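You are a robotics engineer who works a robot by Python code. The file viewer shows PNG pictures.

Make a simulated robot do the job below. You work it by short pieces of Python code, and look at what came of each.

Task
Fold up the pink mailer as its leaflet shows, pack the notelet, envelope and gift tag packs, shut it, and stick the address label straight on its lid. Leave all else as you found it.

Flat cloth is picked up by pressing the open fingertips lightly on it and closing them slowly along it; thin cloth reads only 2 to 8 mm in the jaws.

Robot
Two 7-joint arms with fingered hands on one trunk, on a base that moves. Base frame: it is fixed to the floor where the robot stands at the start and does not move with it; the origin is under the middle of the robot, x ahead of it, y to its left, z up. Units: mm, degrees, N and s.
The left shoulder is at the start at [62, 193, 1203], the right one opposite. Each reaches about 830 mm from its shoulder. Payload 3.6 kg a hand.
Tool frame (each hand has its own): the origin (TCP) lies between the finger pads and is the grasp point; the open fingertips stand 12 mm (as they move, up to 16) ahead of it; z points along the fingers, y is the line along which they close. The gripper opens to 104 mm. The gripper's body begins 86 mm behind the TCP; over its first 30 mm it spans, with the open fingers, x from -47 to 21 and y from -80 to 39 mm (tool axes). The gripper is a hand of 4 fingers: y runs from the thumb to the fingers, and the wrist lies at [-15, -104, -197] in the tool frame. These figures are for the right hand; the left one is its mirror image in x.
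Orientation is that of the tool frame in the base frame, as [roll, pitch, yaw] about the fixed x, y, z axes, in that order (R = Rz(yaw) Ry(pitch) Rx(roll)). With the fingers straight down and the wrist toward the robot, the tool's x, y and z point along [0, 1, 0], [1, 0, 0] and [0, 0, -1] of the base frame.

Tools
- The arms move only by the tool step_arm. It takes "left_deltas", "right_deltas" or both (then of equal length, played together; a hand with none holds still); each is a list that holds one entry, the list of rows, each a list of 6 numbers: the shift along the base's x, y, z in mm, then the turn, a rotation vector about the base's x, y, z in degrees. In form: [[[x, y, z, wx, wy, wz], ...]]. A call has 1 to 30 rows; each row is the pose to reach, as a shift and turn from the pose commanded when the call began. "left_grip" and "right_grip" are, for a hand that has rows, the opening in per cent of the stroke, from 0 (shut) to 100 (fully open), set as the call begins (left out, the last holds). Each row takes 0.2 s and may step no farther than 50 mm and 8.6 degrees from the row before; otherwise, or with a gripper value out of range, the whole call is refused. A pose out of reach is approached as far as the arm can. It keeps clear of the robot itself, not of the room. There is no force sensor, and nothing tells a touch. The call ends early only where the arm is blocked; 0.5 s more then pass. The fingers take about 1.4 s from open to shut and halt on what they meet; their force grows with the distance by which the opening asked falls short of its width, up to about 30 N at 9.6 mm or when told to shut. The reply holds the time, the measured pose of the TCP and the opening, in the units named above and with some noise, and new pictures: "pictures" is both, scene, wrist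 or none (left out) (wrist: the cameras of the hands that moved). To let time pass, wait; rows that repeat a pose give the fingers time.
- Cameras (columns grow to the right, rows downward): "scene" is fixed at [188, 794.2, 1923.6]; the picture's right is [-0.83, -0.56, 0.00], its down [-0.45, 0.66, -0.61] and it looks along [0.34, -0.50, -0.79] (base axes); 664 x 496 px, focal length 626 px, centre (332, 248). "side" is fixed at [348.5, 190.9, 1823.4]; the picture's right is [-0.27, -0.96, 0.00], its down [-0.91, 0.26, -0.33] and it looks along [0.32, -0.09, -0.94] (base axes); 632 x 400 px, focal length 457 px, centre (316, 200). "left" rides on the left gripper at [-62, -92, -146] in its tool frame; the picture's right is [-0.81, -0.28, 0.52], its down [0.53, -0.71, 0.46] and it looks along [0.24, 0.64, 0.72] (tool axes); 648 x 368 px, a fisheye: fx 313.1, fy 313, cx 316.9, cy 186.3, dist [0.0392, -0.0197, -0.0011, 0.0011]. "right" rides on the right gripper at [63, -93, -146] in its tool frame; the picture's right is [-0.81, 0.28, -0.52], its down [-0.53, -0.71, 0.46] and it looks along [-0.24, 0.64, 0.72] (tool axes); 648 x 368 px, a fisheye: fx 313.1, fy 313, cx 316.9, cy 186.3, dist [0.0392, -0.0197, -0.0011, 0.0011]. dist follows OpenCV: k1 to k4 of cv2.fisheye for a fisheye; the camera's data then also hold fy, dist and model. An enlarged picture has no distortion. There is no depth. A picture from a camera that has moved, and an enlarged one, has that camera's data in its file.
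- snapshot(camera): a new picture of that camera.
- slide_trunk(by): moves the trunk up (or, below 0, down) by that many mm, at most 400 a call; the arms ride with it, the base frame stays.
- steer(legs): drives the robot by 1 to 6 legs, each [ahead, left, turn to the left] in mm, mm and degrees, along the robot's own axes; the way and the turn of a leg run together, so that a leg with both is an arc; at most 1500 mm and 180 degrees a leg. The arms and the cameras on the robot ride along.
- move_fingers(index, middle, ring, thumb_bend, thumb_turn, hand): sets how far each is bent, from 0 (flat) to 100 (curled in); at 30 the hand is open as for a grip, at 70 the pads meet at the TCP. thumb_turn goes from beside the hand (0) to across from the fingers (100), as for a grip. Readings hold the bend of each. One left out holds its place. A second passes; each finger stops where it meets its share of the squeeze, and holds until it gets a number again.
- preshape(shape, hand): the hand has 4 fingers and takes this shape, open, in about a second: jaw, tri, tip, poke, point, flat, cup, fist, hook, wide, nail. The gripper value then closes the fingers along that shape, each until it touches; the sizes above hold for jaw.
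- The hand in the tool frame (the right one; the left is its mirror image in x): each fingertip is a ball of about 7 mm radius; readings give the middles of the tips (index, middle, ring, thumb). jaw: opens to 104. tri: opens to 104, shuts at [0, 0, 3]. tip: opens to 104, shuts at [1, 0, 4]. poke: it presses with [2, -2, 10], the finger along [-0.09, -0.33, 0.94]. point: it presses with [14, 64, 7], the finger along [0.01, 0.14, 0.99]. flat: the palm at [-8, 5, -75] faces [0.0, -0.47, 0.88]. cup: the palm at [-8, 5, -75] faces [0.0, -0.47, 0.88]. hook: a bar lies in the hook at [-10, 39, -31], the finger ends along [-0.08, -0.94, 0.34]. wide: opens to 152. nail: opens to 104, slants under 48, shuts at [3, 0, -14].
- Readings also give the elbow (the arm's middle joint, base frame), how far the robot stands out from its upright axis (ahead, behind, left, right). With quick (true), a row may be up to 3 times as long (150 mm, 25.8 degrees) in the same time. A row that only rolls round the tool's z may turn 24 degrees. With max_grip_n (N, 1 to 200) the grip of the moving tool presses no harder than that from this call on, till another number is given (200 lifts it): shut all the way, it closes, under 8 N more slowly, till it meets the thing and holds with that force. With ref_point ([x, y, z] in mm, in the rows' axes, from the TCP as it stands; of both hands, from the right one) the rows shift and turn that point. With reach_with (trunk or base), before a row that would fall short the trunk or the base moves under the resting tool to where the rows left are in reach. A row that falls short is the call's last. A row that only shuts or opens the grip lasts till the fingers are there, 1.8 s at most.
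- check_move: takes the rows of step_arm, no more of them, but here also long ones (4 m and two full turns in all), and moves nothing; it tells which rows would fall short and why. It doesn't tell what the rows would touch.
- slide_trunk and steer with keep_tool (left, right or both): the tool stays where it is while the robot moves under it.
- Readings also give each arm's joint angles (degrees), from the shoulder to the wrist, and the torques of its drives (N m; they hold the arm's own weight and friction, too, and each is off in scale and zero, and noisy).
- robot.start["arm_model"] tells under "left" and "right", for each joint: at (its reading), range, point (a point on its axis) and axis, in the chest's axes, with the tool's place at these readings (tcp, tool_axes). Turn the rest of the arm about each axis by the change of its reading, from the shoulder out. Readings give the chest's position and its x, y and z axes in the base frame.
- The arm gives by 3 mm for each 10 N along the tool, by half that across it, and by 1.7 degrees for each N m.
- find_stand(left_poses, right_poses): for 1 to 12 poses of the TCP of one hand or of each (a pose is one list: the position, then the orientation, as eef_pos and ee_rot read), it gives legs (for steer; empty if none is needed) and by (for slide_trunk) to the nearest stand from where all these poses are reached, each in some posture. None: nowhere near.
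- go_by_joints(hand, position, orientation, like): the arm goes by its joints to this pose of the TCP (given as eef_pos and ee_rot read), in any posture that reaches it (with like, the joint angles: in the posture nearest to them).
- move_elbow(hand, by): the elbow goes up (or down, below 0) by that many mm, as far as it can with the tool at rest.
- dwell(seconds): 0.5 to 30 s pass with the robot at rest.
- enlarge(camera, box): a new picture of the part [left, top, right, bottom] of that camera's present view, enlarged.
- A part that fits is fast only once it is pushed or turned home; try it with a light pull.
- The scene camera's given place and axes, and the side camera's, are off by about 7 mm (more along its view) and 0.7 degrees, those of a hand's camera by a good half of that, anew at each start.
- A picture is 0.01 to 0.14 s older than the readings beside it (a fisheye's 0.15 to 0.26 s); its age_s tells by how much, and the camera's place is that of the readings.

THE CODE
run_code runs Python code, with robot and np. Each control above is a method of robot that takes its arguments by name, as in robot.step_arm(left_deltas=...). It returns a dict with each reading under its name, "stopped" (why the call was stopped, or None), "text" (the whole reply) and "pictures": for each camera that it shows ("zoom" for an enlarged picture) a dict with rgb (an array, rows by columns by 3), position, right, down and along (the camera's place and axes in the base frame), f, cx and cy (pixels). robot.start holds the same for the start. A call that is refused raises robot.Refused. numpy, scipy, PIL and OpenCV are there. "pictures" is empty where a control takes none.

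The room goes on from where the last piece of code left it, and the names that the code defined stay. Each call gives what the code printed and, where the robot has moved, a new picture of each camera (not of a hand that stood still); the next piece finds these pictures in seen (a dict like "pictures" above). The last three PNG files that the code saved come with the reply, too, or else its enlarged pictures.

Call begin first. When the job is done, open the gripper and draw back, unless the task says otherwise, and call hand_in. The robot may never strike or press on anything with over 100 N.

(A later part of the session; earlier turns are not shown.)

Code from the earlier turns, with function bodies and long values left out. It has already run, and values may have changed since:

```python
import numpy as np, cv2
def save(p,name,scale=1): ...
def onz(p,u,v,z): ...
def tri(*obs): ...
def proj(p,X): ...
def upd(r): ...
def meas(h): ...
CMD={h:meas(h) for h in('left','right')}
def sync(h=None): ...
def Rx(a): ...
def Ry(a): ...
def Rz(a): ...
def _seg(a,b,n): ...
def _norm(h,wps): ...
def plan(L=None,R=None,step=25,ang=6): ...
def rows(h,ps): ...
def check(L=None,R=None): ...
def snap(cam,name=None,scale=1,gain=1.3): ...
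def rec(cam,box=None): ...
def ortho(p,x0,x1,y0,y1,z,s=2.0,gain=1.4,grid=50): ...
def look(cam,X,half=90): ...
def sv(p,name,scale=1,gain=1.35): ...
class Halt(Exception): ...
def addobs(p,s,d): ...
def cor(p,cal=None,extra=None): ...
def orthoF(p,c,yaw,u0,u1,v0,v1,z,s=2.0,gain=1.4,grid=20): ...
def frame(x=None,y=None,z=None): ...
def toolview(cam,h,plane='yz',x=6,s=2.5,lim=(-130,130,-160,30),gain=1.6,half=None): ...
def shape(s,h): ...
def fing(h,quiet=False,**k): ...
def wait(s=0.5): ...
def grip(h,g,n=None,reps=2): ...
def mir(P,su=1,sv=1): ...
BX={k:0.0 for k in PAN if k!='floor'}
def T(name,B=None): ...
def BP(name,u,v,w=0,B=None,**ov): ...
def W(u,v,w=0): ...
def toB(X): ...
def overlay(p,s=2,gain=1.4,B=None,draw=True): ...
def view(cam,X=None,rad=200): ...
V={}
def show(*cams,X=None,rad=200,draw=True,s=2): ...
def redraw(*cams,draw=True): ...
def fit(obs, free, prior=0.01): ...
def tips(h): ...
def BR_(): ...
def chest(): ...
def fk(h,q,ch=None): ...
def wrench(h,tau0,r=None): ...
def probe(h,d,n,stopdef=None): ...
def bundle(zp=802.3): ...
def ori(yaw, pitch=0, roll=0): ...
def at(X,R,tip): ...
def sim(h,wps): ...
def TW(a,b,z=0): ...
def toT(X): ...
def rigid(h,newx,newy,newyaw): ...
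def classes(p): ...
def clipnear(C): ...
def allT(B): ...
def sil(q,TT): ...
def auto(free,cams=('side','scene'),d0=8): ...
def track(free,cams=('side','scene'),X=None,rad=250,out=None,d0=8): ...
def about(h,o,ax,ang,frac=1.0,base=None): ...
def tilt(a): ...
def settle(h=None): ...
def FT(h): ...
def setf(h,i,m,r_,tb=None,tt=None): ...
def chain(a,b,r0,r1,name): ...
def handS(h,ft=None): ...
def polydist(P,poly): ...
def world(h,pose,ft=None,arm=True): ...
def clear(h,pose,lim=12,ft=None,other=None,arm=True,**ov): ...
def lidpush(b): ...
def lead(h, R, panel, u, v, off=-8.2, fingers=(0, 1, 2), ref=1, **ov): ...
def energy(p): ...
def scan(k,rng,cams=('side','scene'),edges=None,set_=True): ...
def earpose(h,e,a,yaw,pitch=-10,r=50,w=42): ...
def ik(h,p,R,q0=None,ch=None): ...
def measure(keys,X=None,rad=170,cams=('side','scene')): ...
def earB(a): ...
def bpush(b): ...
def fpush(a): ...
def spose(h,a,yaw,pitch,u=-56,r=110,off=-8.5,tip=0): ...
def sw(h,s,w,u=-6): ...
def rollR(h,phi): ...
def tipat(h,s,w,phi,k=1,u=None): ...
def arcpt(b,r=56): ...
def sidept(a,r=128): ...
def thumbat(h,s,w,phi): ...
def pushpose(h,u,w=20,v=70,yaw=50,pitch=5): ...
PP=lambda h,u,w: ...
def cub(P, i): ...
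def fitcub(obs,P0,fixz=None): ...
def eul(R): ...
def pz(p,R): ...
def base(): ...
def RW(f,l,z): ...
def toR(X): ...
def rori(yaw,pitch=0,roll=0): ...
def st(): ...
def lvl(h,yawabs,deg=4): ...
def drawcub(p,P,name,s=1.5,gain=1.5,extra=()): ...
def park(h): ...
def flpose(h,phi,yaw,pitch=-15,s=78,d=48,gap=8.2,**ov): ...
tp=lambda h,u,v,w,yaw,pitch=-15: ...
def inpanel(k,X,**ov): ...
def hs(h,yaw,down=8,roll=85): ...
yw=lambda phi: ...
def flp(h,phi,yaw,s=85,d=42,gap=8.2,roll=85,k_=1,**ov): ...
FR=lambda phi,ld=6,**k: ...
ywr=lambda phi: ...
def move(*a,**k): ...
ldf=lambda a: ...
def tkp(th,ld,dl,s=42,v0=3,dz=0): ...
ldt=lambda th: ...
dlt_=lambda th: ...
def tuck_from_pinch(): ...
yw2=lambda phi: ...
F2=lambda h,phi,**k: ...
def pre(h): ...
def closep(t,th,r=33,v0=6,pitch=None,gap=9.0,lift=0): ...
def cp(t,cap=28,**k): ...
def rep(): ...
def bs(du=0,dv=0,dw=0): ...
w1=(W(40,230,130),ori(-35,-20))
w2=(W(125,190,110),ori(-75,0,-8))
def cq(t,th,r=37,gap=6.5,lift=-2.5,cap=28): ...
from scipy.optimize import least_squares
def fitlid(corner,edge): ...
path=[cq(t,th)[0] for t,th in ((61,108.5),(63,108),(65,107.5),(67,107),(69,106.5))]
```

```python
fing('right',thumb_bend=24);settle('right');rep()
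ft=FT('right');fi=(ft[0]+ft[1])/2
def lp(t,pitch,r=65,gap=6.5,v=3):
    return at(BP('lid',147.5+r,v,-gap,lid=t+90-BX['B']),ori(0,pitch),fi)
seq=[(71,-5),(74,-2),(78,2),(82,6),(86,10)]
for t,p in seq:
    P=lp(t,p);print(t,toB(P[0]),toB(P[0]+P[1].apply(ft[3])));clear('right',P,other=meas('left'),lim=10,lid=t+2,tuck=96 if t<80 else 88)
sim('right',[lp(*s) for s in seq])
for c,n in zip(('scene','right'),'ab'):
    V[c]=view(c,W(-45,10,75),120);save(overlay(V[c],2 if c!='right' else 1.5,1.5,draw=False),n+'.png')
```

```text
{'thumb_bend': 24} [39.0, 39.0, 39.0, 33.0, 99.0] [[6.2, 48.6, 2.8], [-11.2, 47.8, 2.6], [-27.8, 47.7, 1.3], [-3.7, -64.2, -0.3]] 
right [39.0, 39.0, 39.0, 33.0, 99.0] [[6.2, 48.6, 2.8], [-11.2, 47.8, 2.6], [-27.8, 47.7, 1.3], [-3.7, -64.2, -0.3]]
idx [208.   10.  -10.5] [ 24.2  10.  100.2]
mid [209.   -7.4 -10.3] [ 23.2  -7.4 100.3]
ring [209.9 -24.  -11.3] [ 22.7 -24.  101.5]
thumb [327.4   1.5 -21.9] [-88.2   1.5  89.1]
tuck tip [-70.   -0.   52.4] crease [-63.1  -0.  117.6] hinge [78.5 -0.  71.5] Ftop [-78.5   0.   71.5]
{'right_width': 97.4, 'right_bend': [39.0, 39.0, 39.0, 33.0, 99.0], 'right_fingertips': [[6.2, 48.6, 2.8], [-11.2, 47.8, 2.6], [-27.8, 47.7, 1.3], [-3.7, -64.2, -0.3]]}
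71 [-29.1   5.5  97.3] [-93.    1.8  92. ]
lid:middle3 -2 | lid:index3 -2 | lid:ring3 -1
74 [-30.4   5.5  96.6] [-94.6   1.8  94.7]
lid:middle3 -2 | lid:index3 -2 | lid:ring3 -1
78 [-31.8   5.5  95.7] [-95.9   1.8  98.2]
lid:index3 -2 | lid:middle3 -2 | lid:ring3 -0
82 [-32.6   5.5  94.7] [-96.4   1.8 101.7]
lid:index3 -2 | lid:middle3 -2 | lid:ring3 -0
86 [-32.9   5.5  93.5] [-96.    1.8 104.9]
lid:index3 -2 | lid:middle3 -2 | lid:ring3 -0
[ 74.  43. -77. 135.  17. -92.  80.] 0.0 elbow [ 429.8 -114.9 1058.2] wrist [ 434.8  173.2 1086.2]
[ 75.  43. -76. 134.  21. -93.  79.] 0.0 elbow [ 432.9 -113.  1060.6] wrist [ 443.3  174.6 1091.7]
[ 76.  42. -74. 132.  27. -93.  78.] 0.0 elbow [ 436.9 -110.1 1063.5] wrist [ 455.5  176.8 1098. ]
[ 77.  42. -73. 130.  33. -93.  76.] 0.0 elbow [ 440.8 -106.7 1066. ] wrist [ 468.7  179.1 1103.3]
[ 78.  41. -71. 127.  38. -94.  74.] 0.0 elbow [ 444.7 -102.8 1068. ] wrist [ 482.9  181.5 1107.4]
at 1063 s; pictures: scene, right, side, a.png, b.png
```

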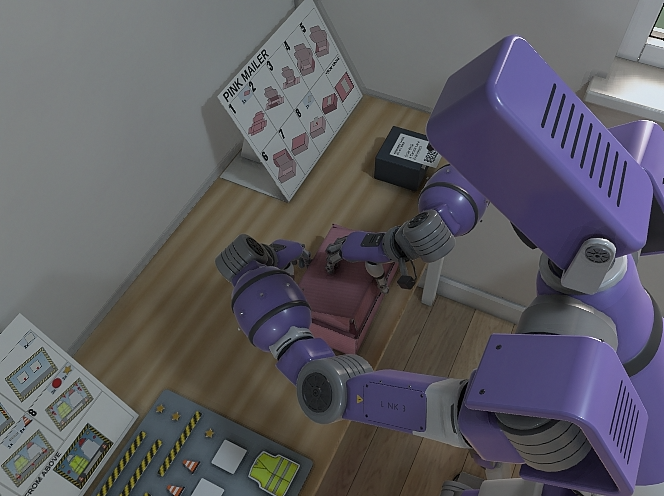

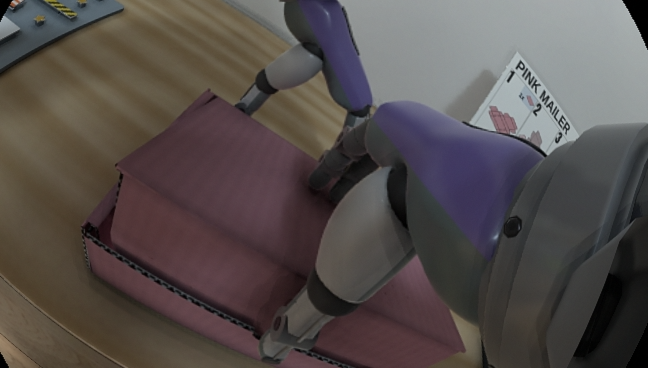

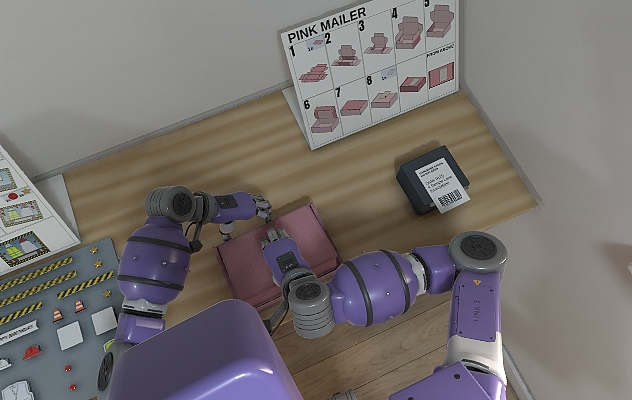

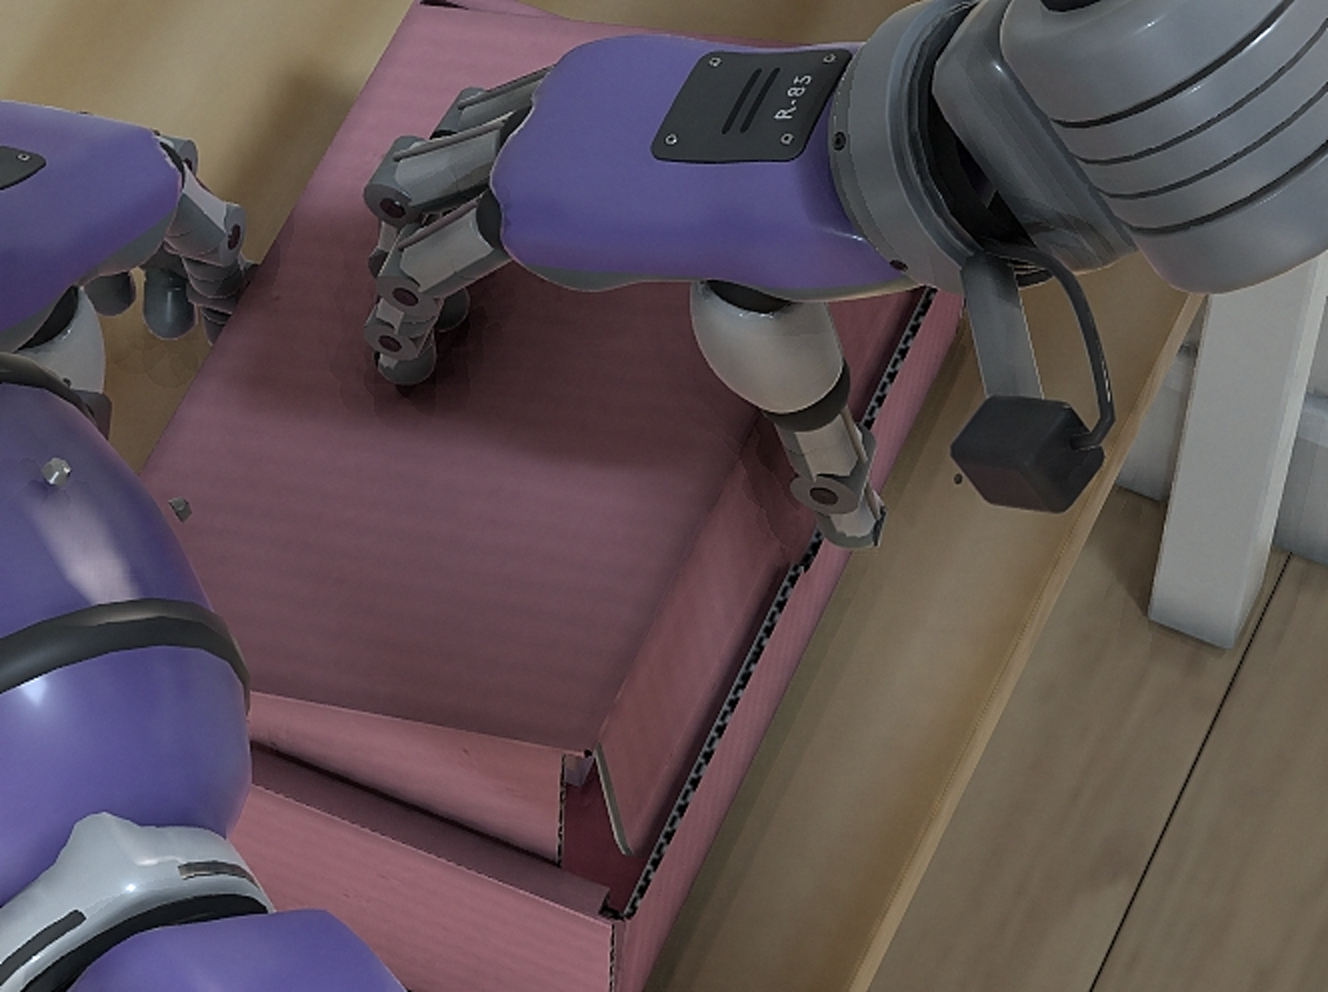

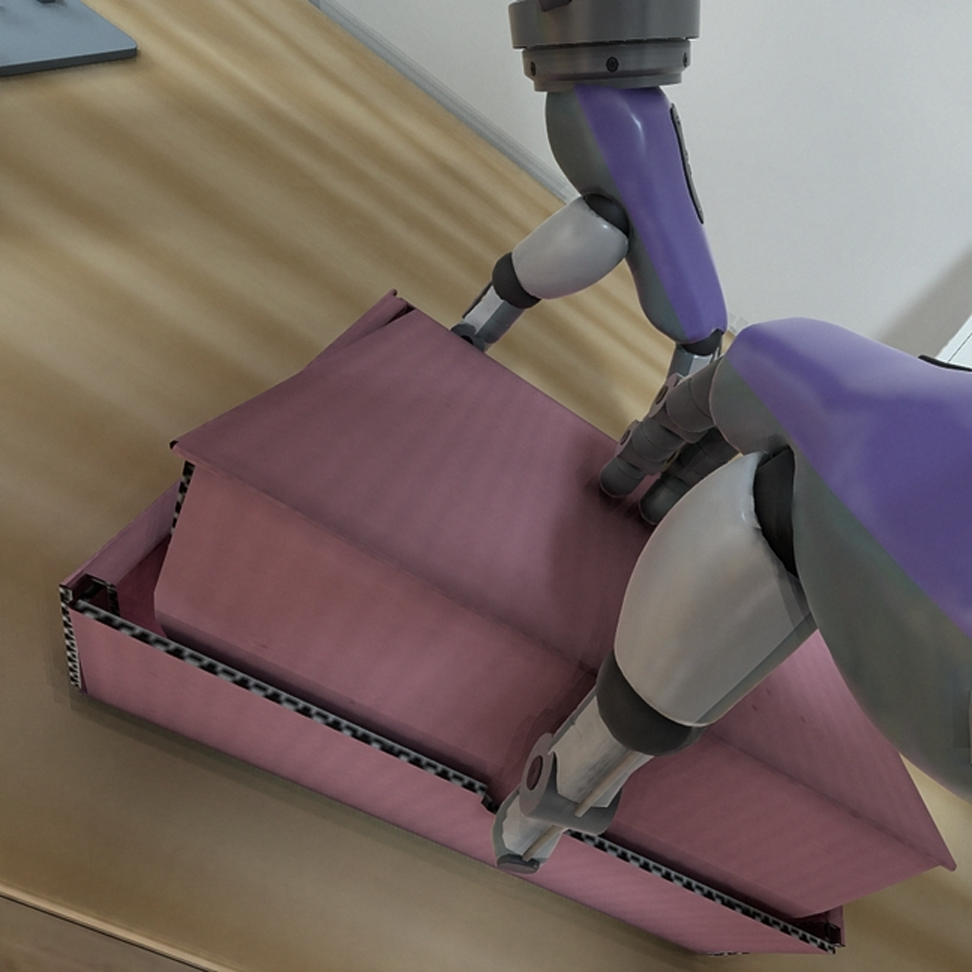

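```python
move(R=[lp(t,p,r=63,gap=7.5) for t,p in seq],step=3,ang=2)
wait(0.8)
BX['lid']=87;BX['tuck']=90;rep()
for c,n in zip(('scene','right','left'),'abc'):
    V[c]=view(c,W(-25,30,70),130);save(overlay(V[c],2 if c not in('right','left') else 1.5,1.5,draw=c=='scene'),n+'.png')
```

```text
right [553.  208.9 898.5] err [3.  0.6 2.6] rot err [ 0.4 -0.6 -0.2] w 97.7
idx [207.5  11.6  -9.8] [19.7 11.6 86.5]
mid [206.5  -6.   -8.6] [20.5 -6.  85.2]
ring [208.3 -22.4 -11.3] [ 18.9 -22.4  88. ]
thumb [275.2   2.1 -23.2] [-91.2   2.1 107.8]
tuck tip [-75.6  -0.   19.3] crease [-69.9  -0.   84.5] hinge [78.5 -0.  71.5] Ftop [-78.5   0.   71.5]
{'right_width': 97.7, 'right_bend': [39.0, 37.0, 39.0, 33.0, 99.0], 'right_fingertips': [[6.2, 48.6, 2.8], [-11.4, 49.7, 3.9], [-27.8, 47.7, 1.3], [-3.7, -64.2, -0.3]]}
at 1066 s; pictures: scene, right, side, a.png, b.png, c.png
```

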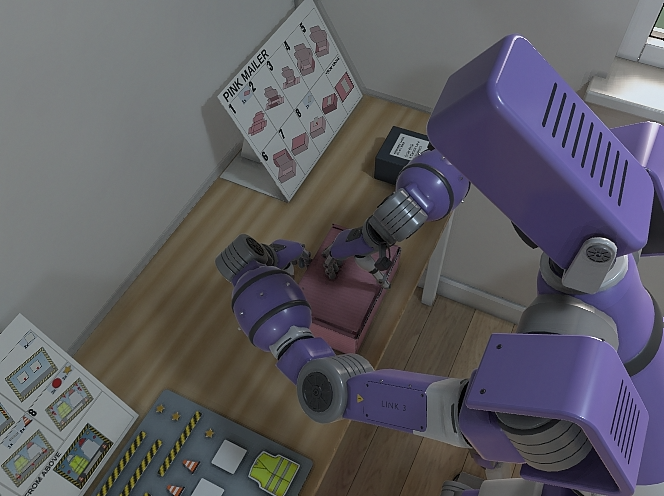

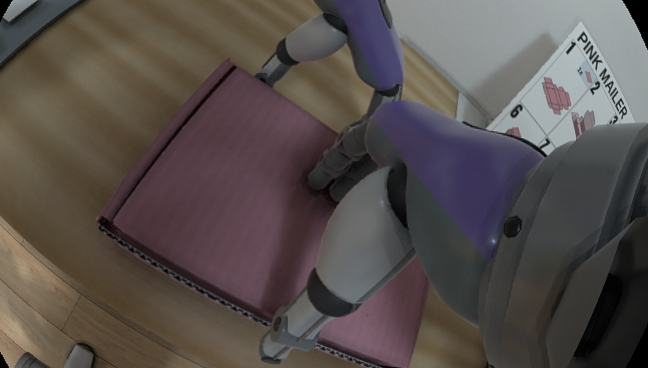

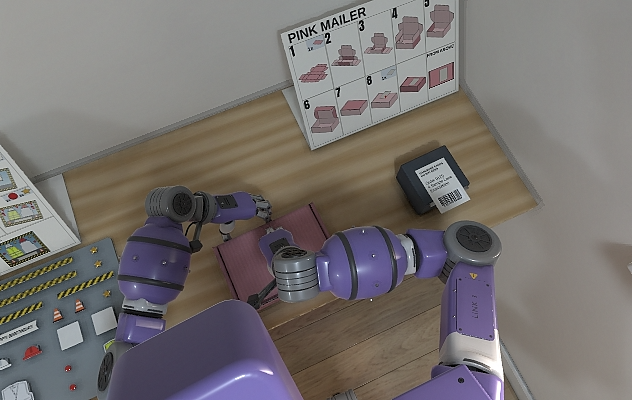

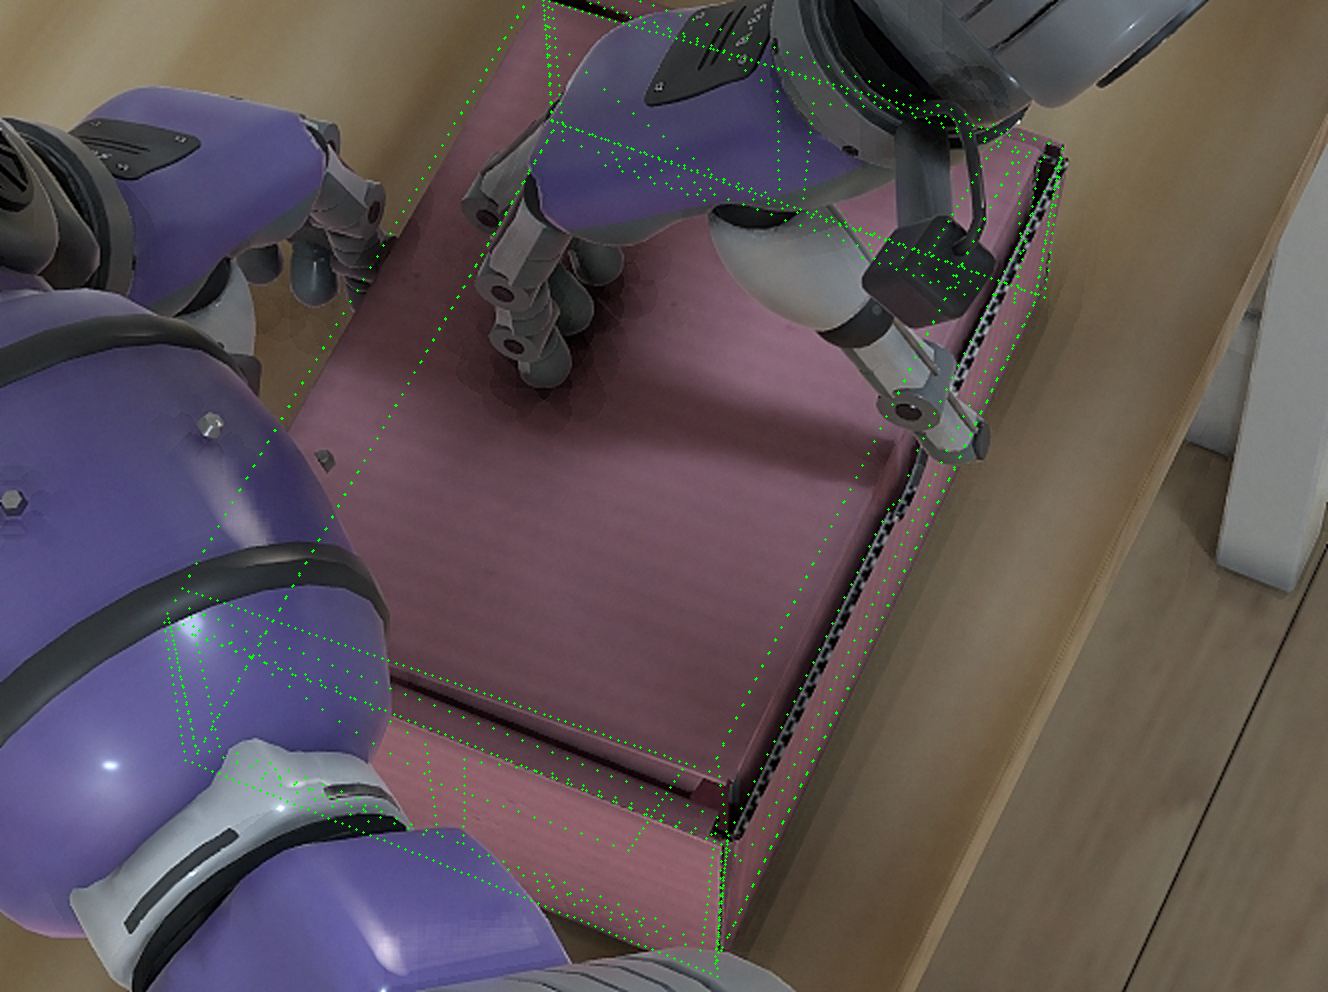

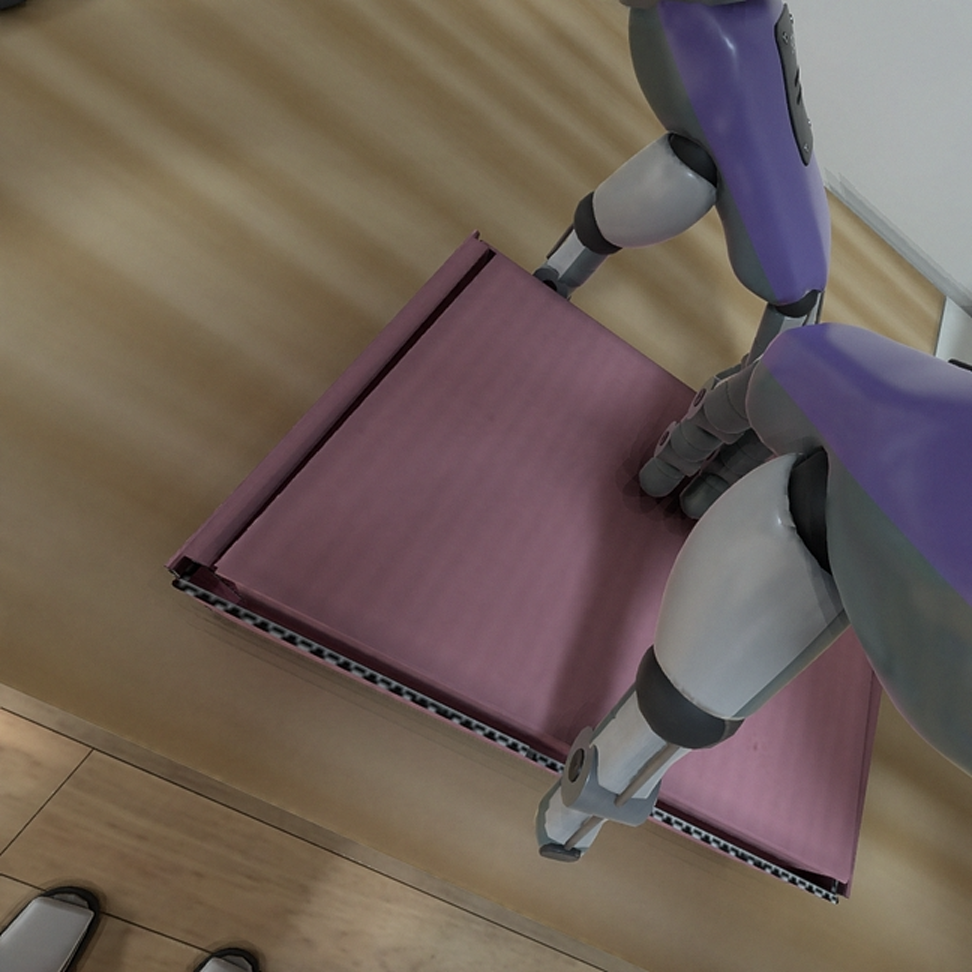

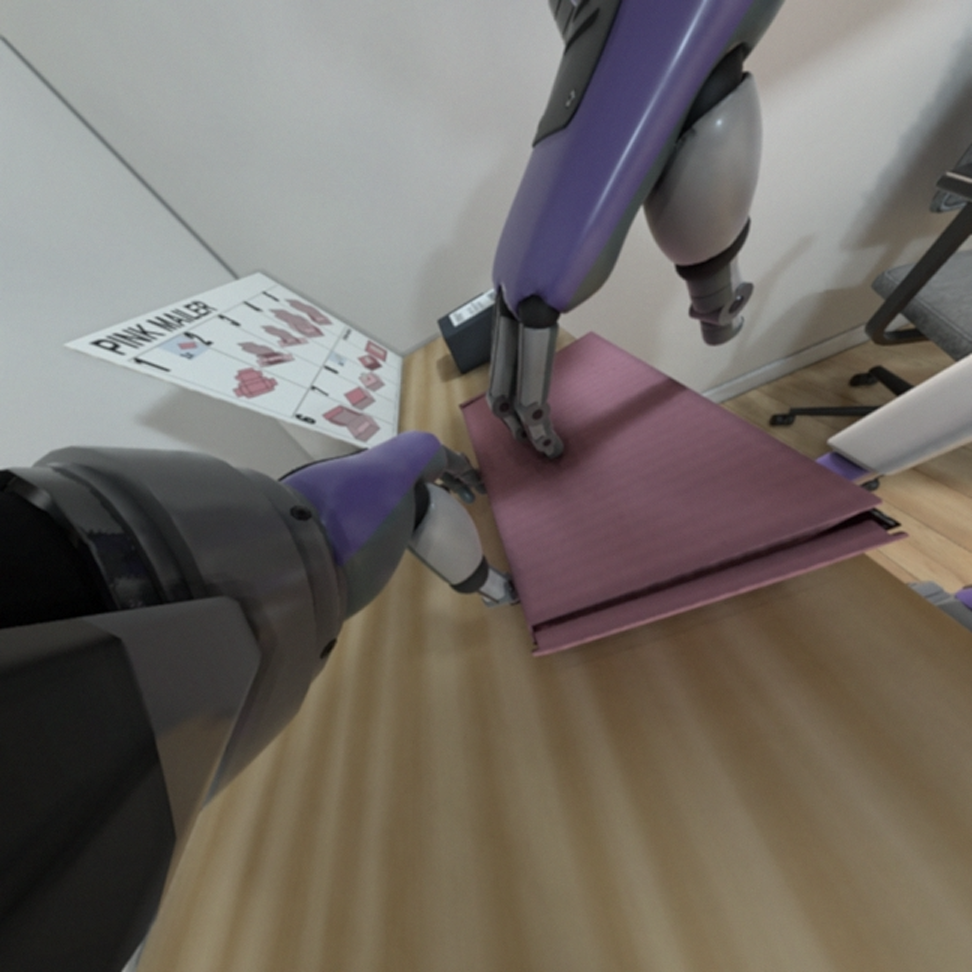

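```python
move(L=[bs(15,0,0)],step=10)
move(L=[bs(25,100,30),w2,w1],step=25)
move(L=[(W(-30,215,95),ori(-10,-36))],lg=30)
p0,R0=CMD['right']
move(R=[(p0+[0,0,-2.5],R0),(p0+[0,0,-5],R0)],step=1.5)
wait(0.8)
BX['lid']=90;BX['B']=90
track([],X=W(0,0,50),rad=150,d0=2);rep()
V['left']=view('left',W(-40,60,70),100);save(overlay(V['left'],1.5,1.5,draw=False),'c.png')
```

```text
left [679.9 259.7 849.7] err [ 0.5 -1.9  0.4] rot err [ 0.  -0.1  0.1] w 81.5
left [576.7 439.6 932. ] err [-1.9 -1.8  0.5] rot err [-0.1  0.  -0.1] w 81.6
left [515.6 414.1 897. ] err [ 0.5 -0.8  0.5] rot err [-0.2  0.   0.2] w 30.4
right [551.  208.1 891.8] err [ 1.  -0.2  0.9] rot err [ 0.1 -0.5 -0.4] w 97.7
auto {'x': 580.4, 'y': 208.7, 'yaw': 9.8} 935 T [604.8 121.4]
idx [205.1  10.3  -7.8] [18.4 10.3 79.3]
mid [205.4  -7.4  -7.1] [18.1 -7.4 78.6]
ring [206.  -23.7  -9.4] [ 17.5 -23.7  80.9]
thumb [267.    1.2 -19.4] [-92.4   1.2 101. ]
tuck tip [-73.   0.   6.] crease [-73.    0.   71.5] hinge [76.   0.  71.5] Ftop [-78.5   0.   71.5]
{'right_width': 97.7, 'right_bend': [39.0, 38.0, 39.0, 33.0, 99.0], 'right_fingertips': [[6.2, 48.6, 2.8], [-11.5, 48.5, 3.5], [-27.8, 47.7, 1.3], [-3.7, -64.2, -0.3]]}
at 1074 s; pictures: scene, right, left, side, a.png, b.png, c.png
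```

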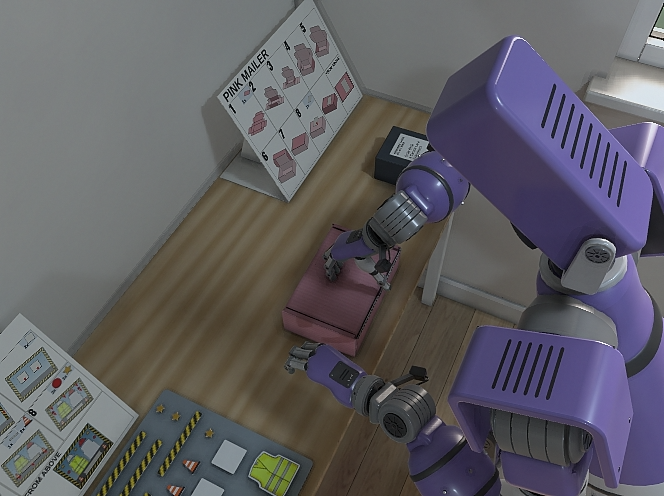

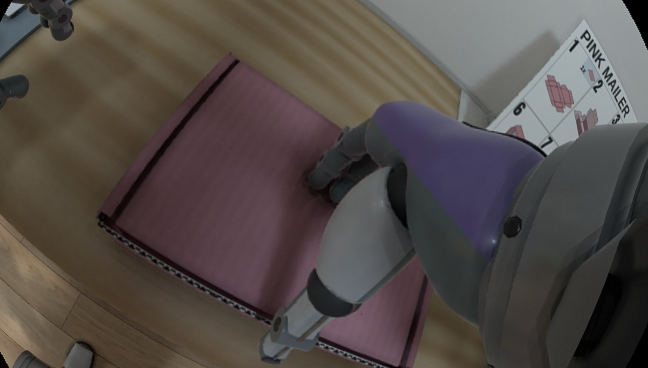

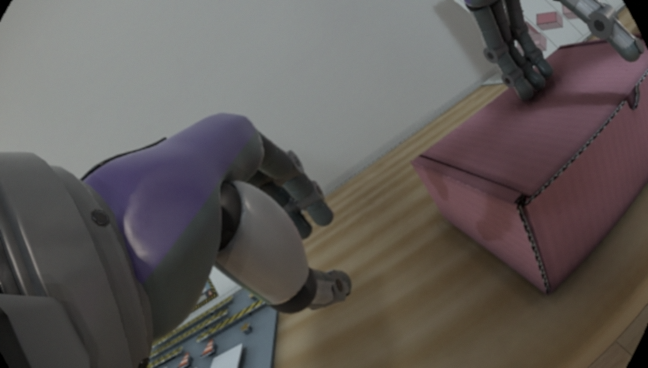

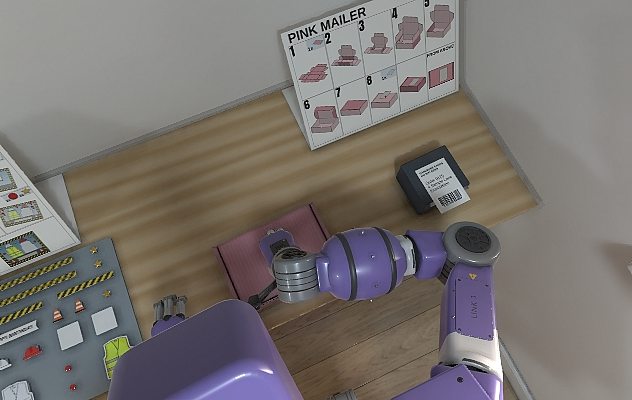

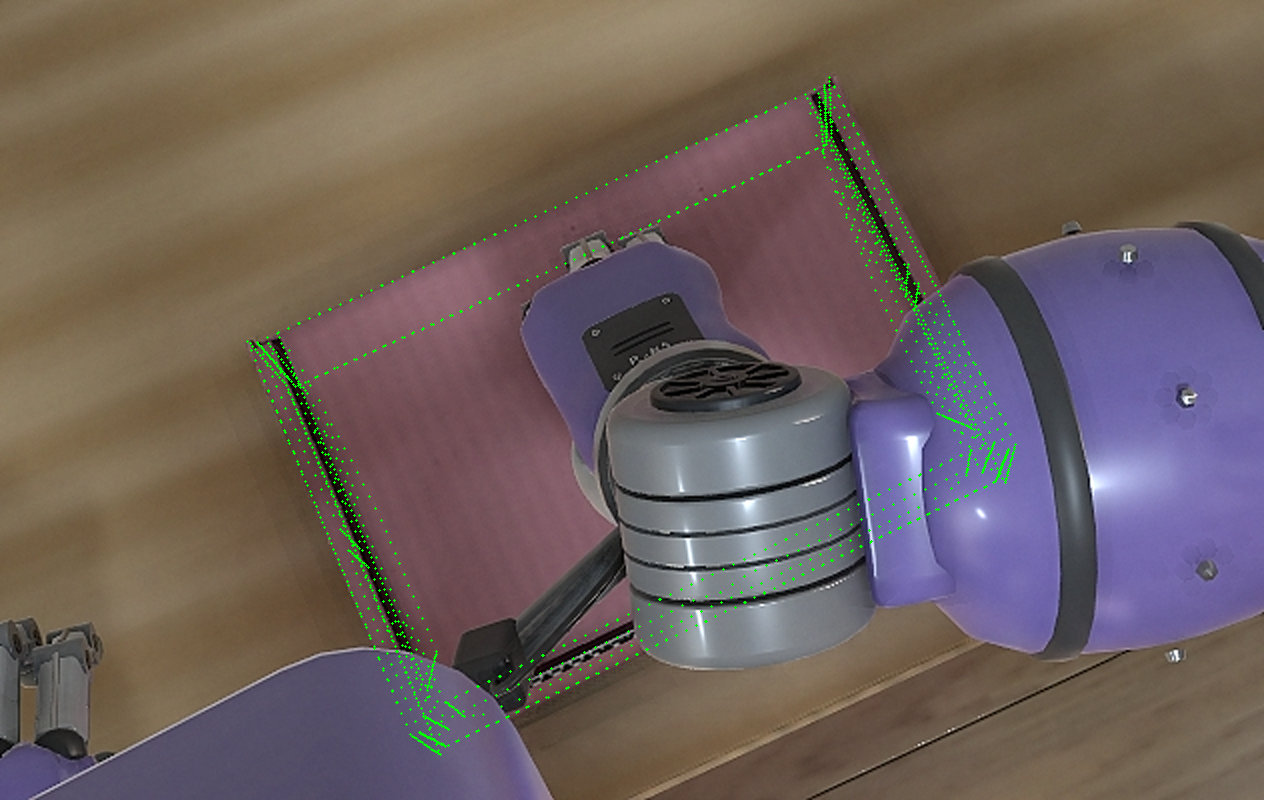

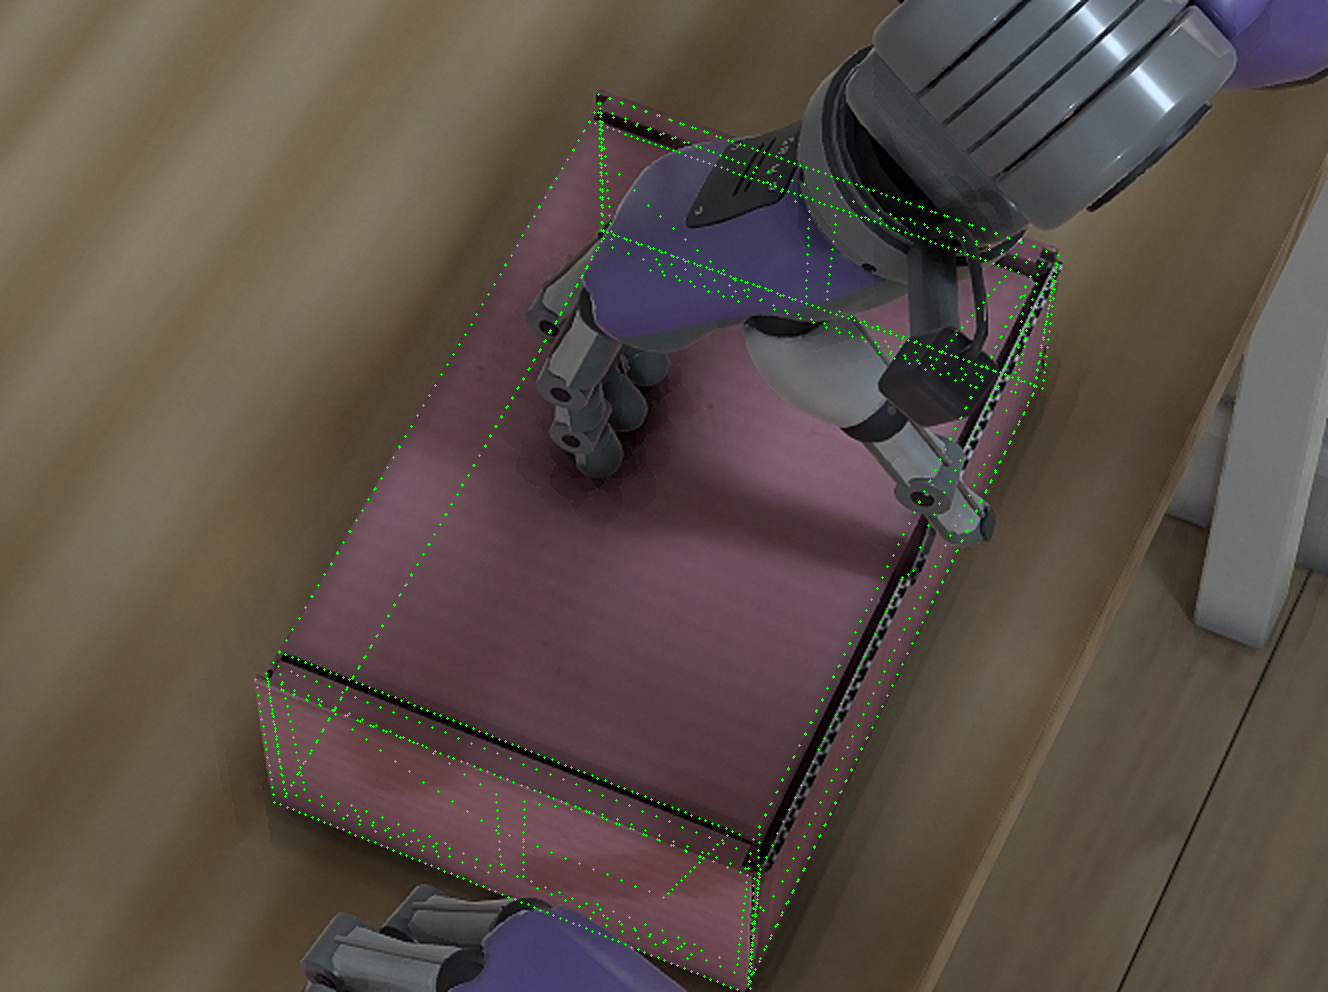

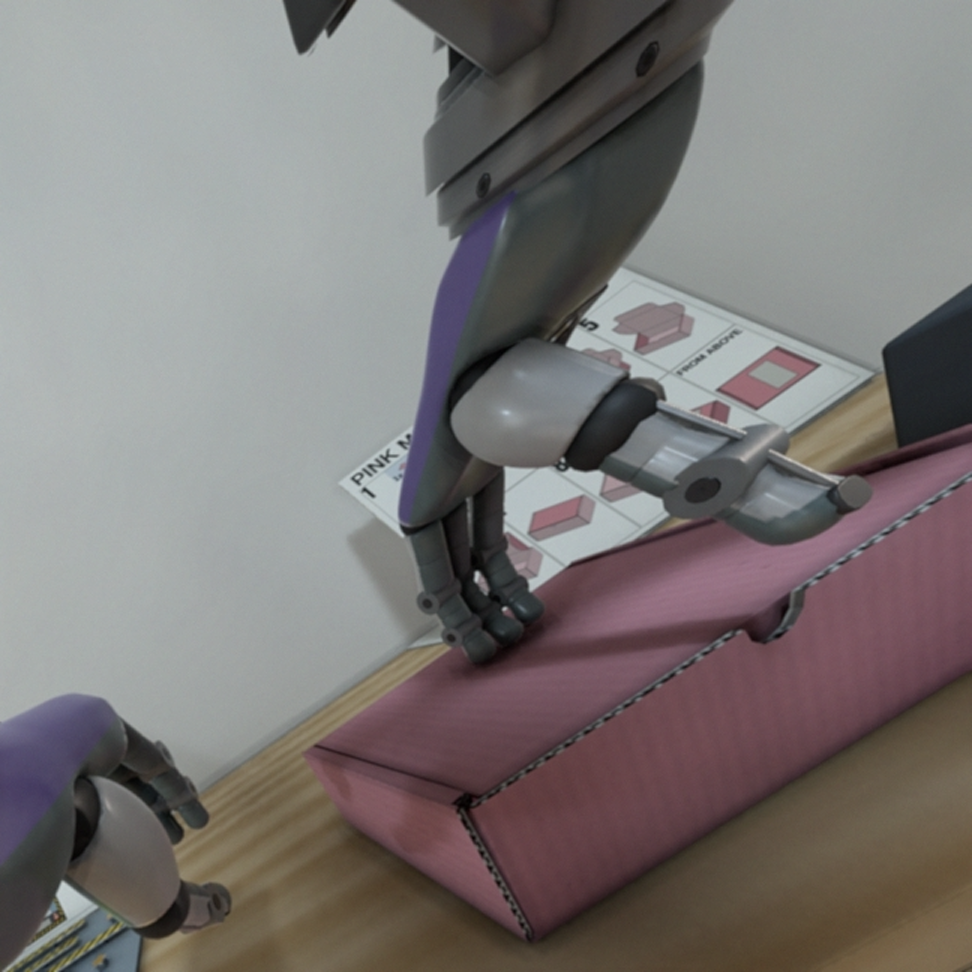

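```python
p0,R0=CMD['right']
move(R=[(p0+[0,0,-1.5],R0)],step=1.5);wait(1.0);rep()
V['left']=view('left',W(-70,80,70),50);save(overlay(V['left'],1.5,1.5,draw=False),'a.png')
move(R=[(p0+[0,0,6],R0)],step=1);wait(1.5);rep()
V['left']=view('left',W(-70,80,70),50);save(overlay(V['left'],1.5,1.5,draw=False),'b.png')
V['left']=view('left',W(-10,20,70),70);save(overlay(V['left'],1.5,1.5,draw=False),'c.png')
```

```text
right [551.2 207.5 892.3] err [ 1.2 -0.8  2.9] rot err [ 0.1 -0.5 -0.4] w 97.7
idx [204.9   9.6  -8.5] [18.6  9.6 80. ]
mid [206.4  -8.   -8.4] [17.1 -8.  79.9]
ring [205.8 -24.4 -10.1] [ 17.7 -24.4  81.6]
thumb [266.7   0.5 -19.2] [-92.2   0.5 101.3]
tuck tip [-73.   0.   6.] crease [-73.    0.   71.5] hinge [76.   0.  71.5] Ftop [-78.5   0.   71.5]
{'right_width': 97.7, 'right_bend': [39.0, 39.0, 39.0, 33.0, 99.0], 'right_fingertips': [[6.2, 48.6, 2.8], [-11.4, 47.2, 3.1], [-27.8, 47.7, 1.3], [-3.7, -64.2, -0.3]]}
right [550.8 207.6 896.2] err [ 0.8 -0.7 -0.7] rot err [ 0.  -0.1 -0.2] w 97.7
idx [205.4  10.  -12. ] [18.1 10.  83.5]
mid [205.8  -8.1 -10.9] [17.7 -8.1 82.4]
ring [206.1 -24.  -13.6] [ 17.4 -24.   85.1]
thumb [262.1   0.5 -19.5] [-92.5   0.5 105.9]
tuck tip [-73.   0.   6.] crease [-73.    0.   71.5] hinge [76.   0.  71.5] Ftop [-78.5   0.   71.5]
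{'right_width': 97.7, 'right_bend': [39.0, 38.0, 39.0, 33.0, 99.0], 'right_fingertips': [[6.2, 48.6, 2.8], [-11.9, 48.4, 3.9], [-27.8, 47.7, 1.3], [-3.7, -64.2, -0.3]]}
at 1079 s; pictures: scene, right, side, a.png, b.png, c.png
```

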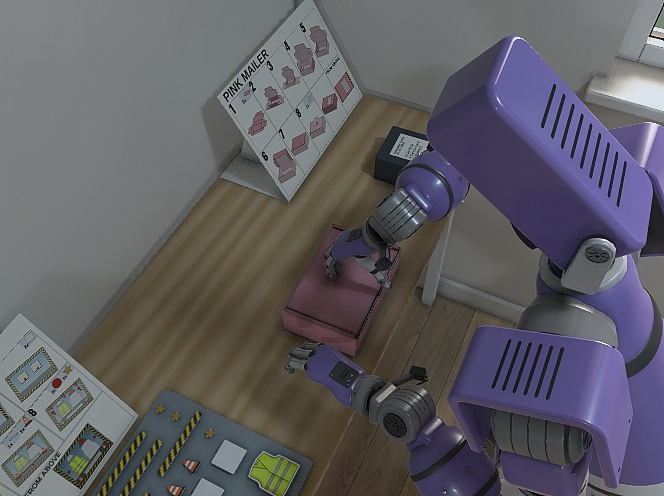

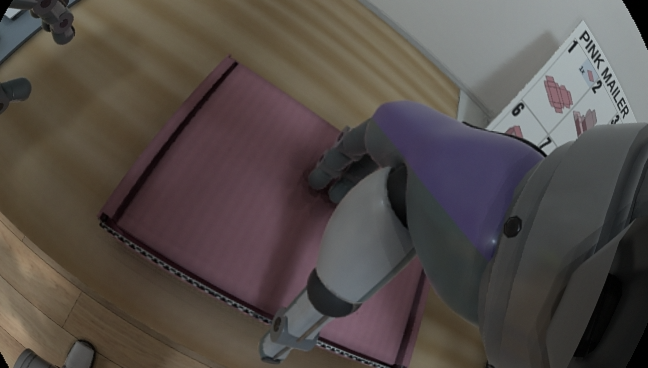

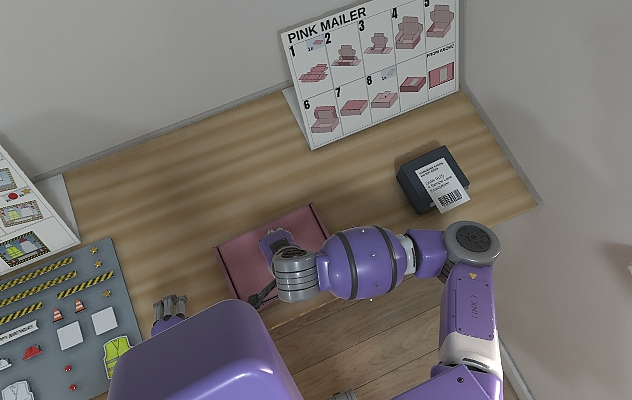

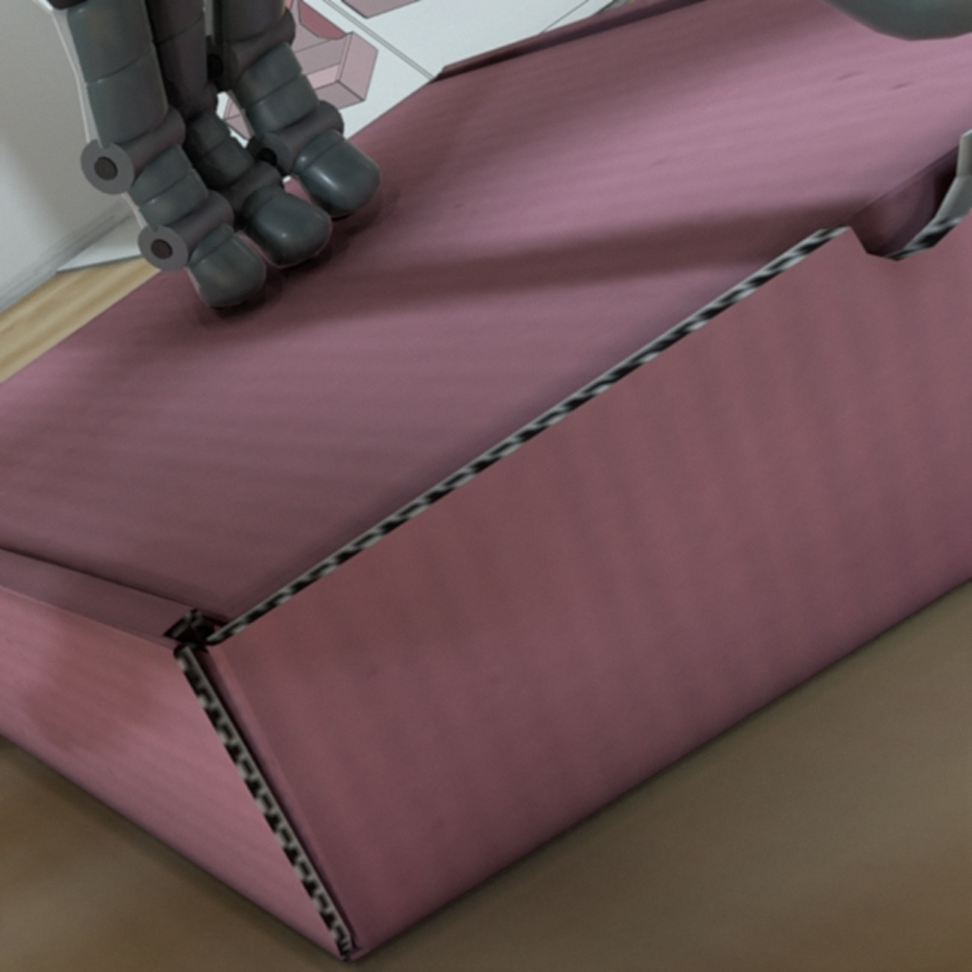

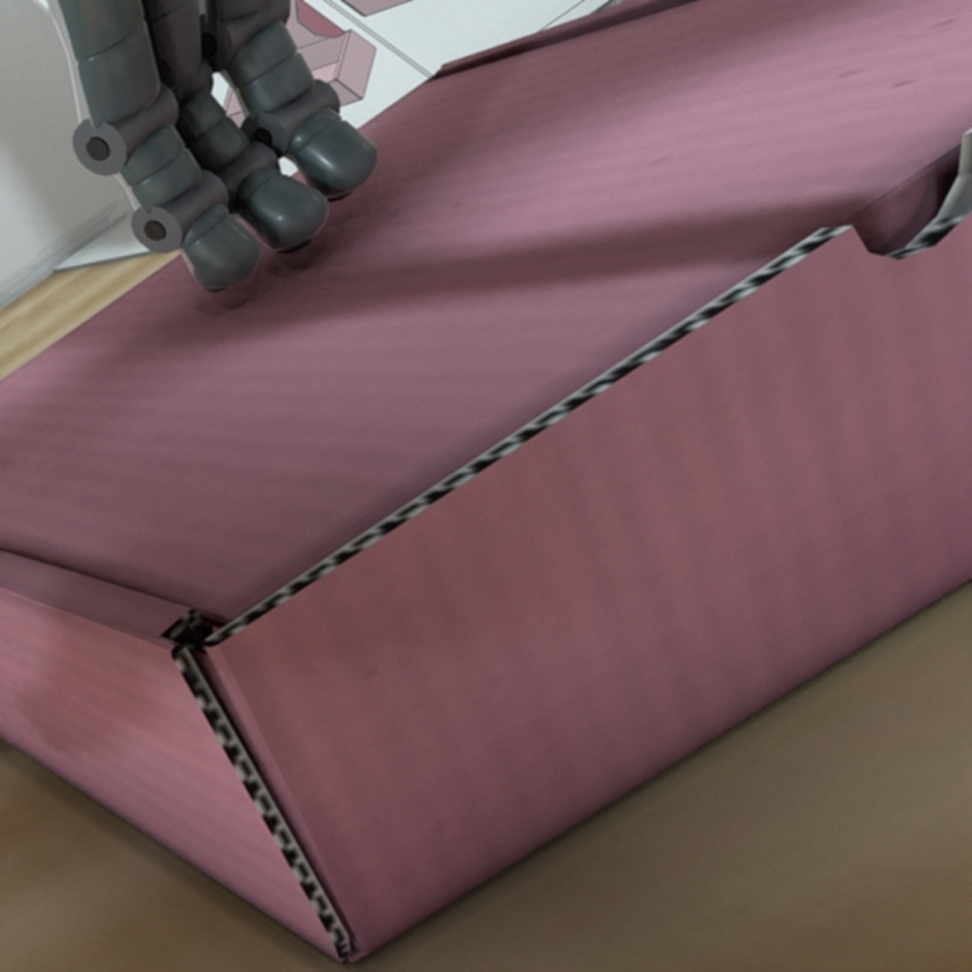

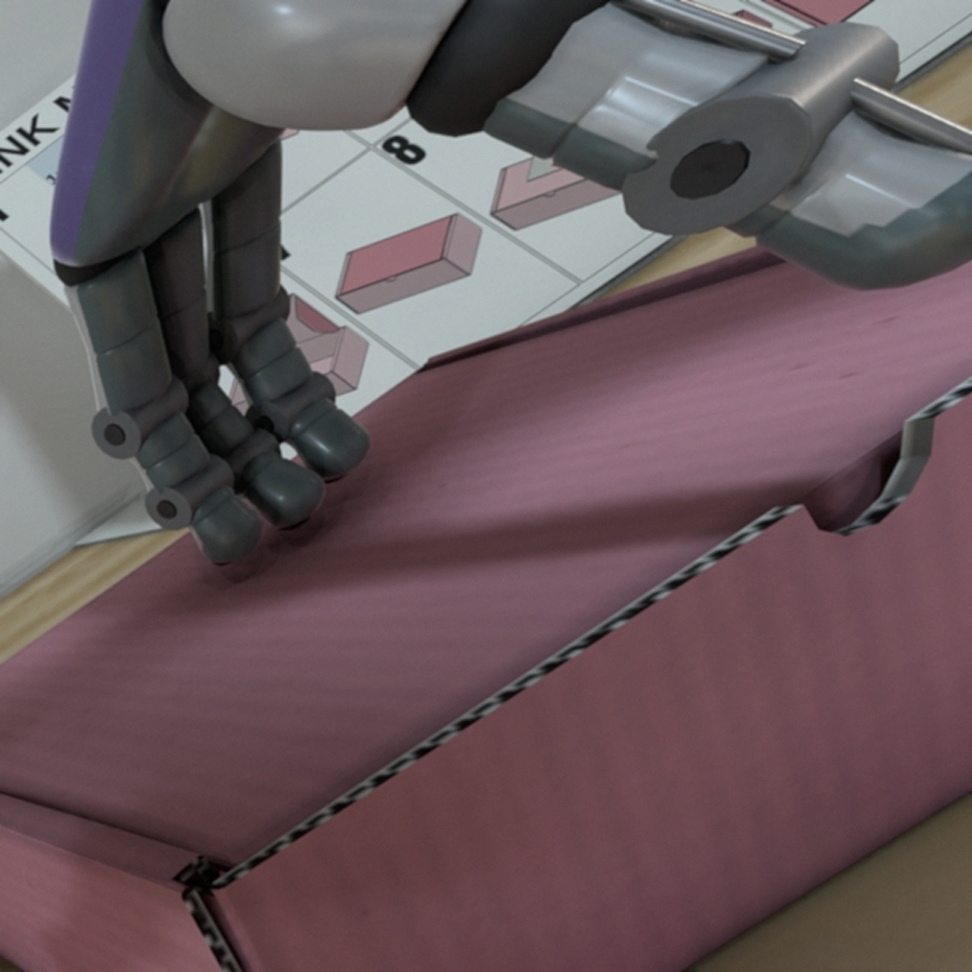

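```python
p0,R0=CMD['right']
move(R=[(p0+[0,0,30],R0)],step=10)
move(R=[(W(0,-150,190),ori(0,5))],rg=60)
st()
z=robot.enlarge(camera='side',box=[365,50,465,115])['pictures']['zoom'];sv(z,'a.png',2,1.2)
z=robot.enlarge(camera='scene',box=[295,70,375,150])['pictures']['zoom'];sv(z,'b.png',2,1.4)
z=robot.enlarge(camera='side',box=[375,140,495,220])['pictures']['zoom'];sv(z,'c.png',2,1.2)
```

```text
right [551.5 207.3 927.2] err [ 1.5 -1.   0.3] rot err [ 0.1 -0.1 -0.3] w 97.7
right [607.1  60.1 993.4] err [ 1.1 -0.8  1.9] rot err [-0.   0.1 -0.1] w 61.6
base T [157. 210.] [124.2, 230.2, 8.3] chest [  42.    1. 1221.] pitch 24.2 out [526.0, 260.0, 341.0, 548.0] travel [-442.0, 94.0] 
   left tcp T [571. 334. 897.] elbow T [113. 490. 927.]
   right tcp T [609. -30. 993.] elbow T [ 336. -264. 1160.]
at 1082 s; pictures: scene, right, side, a.png, b.png, c.png
```

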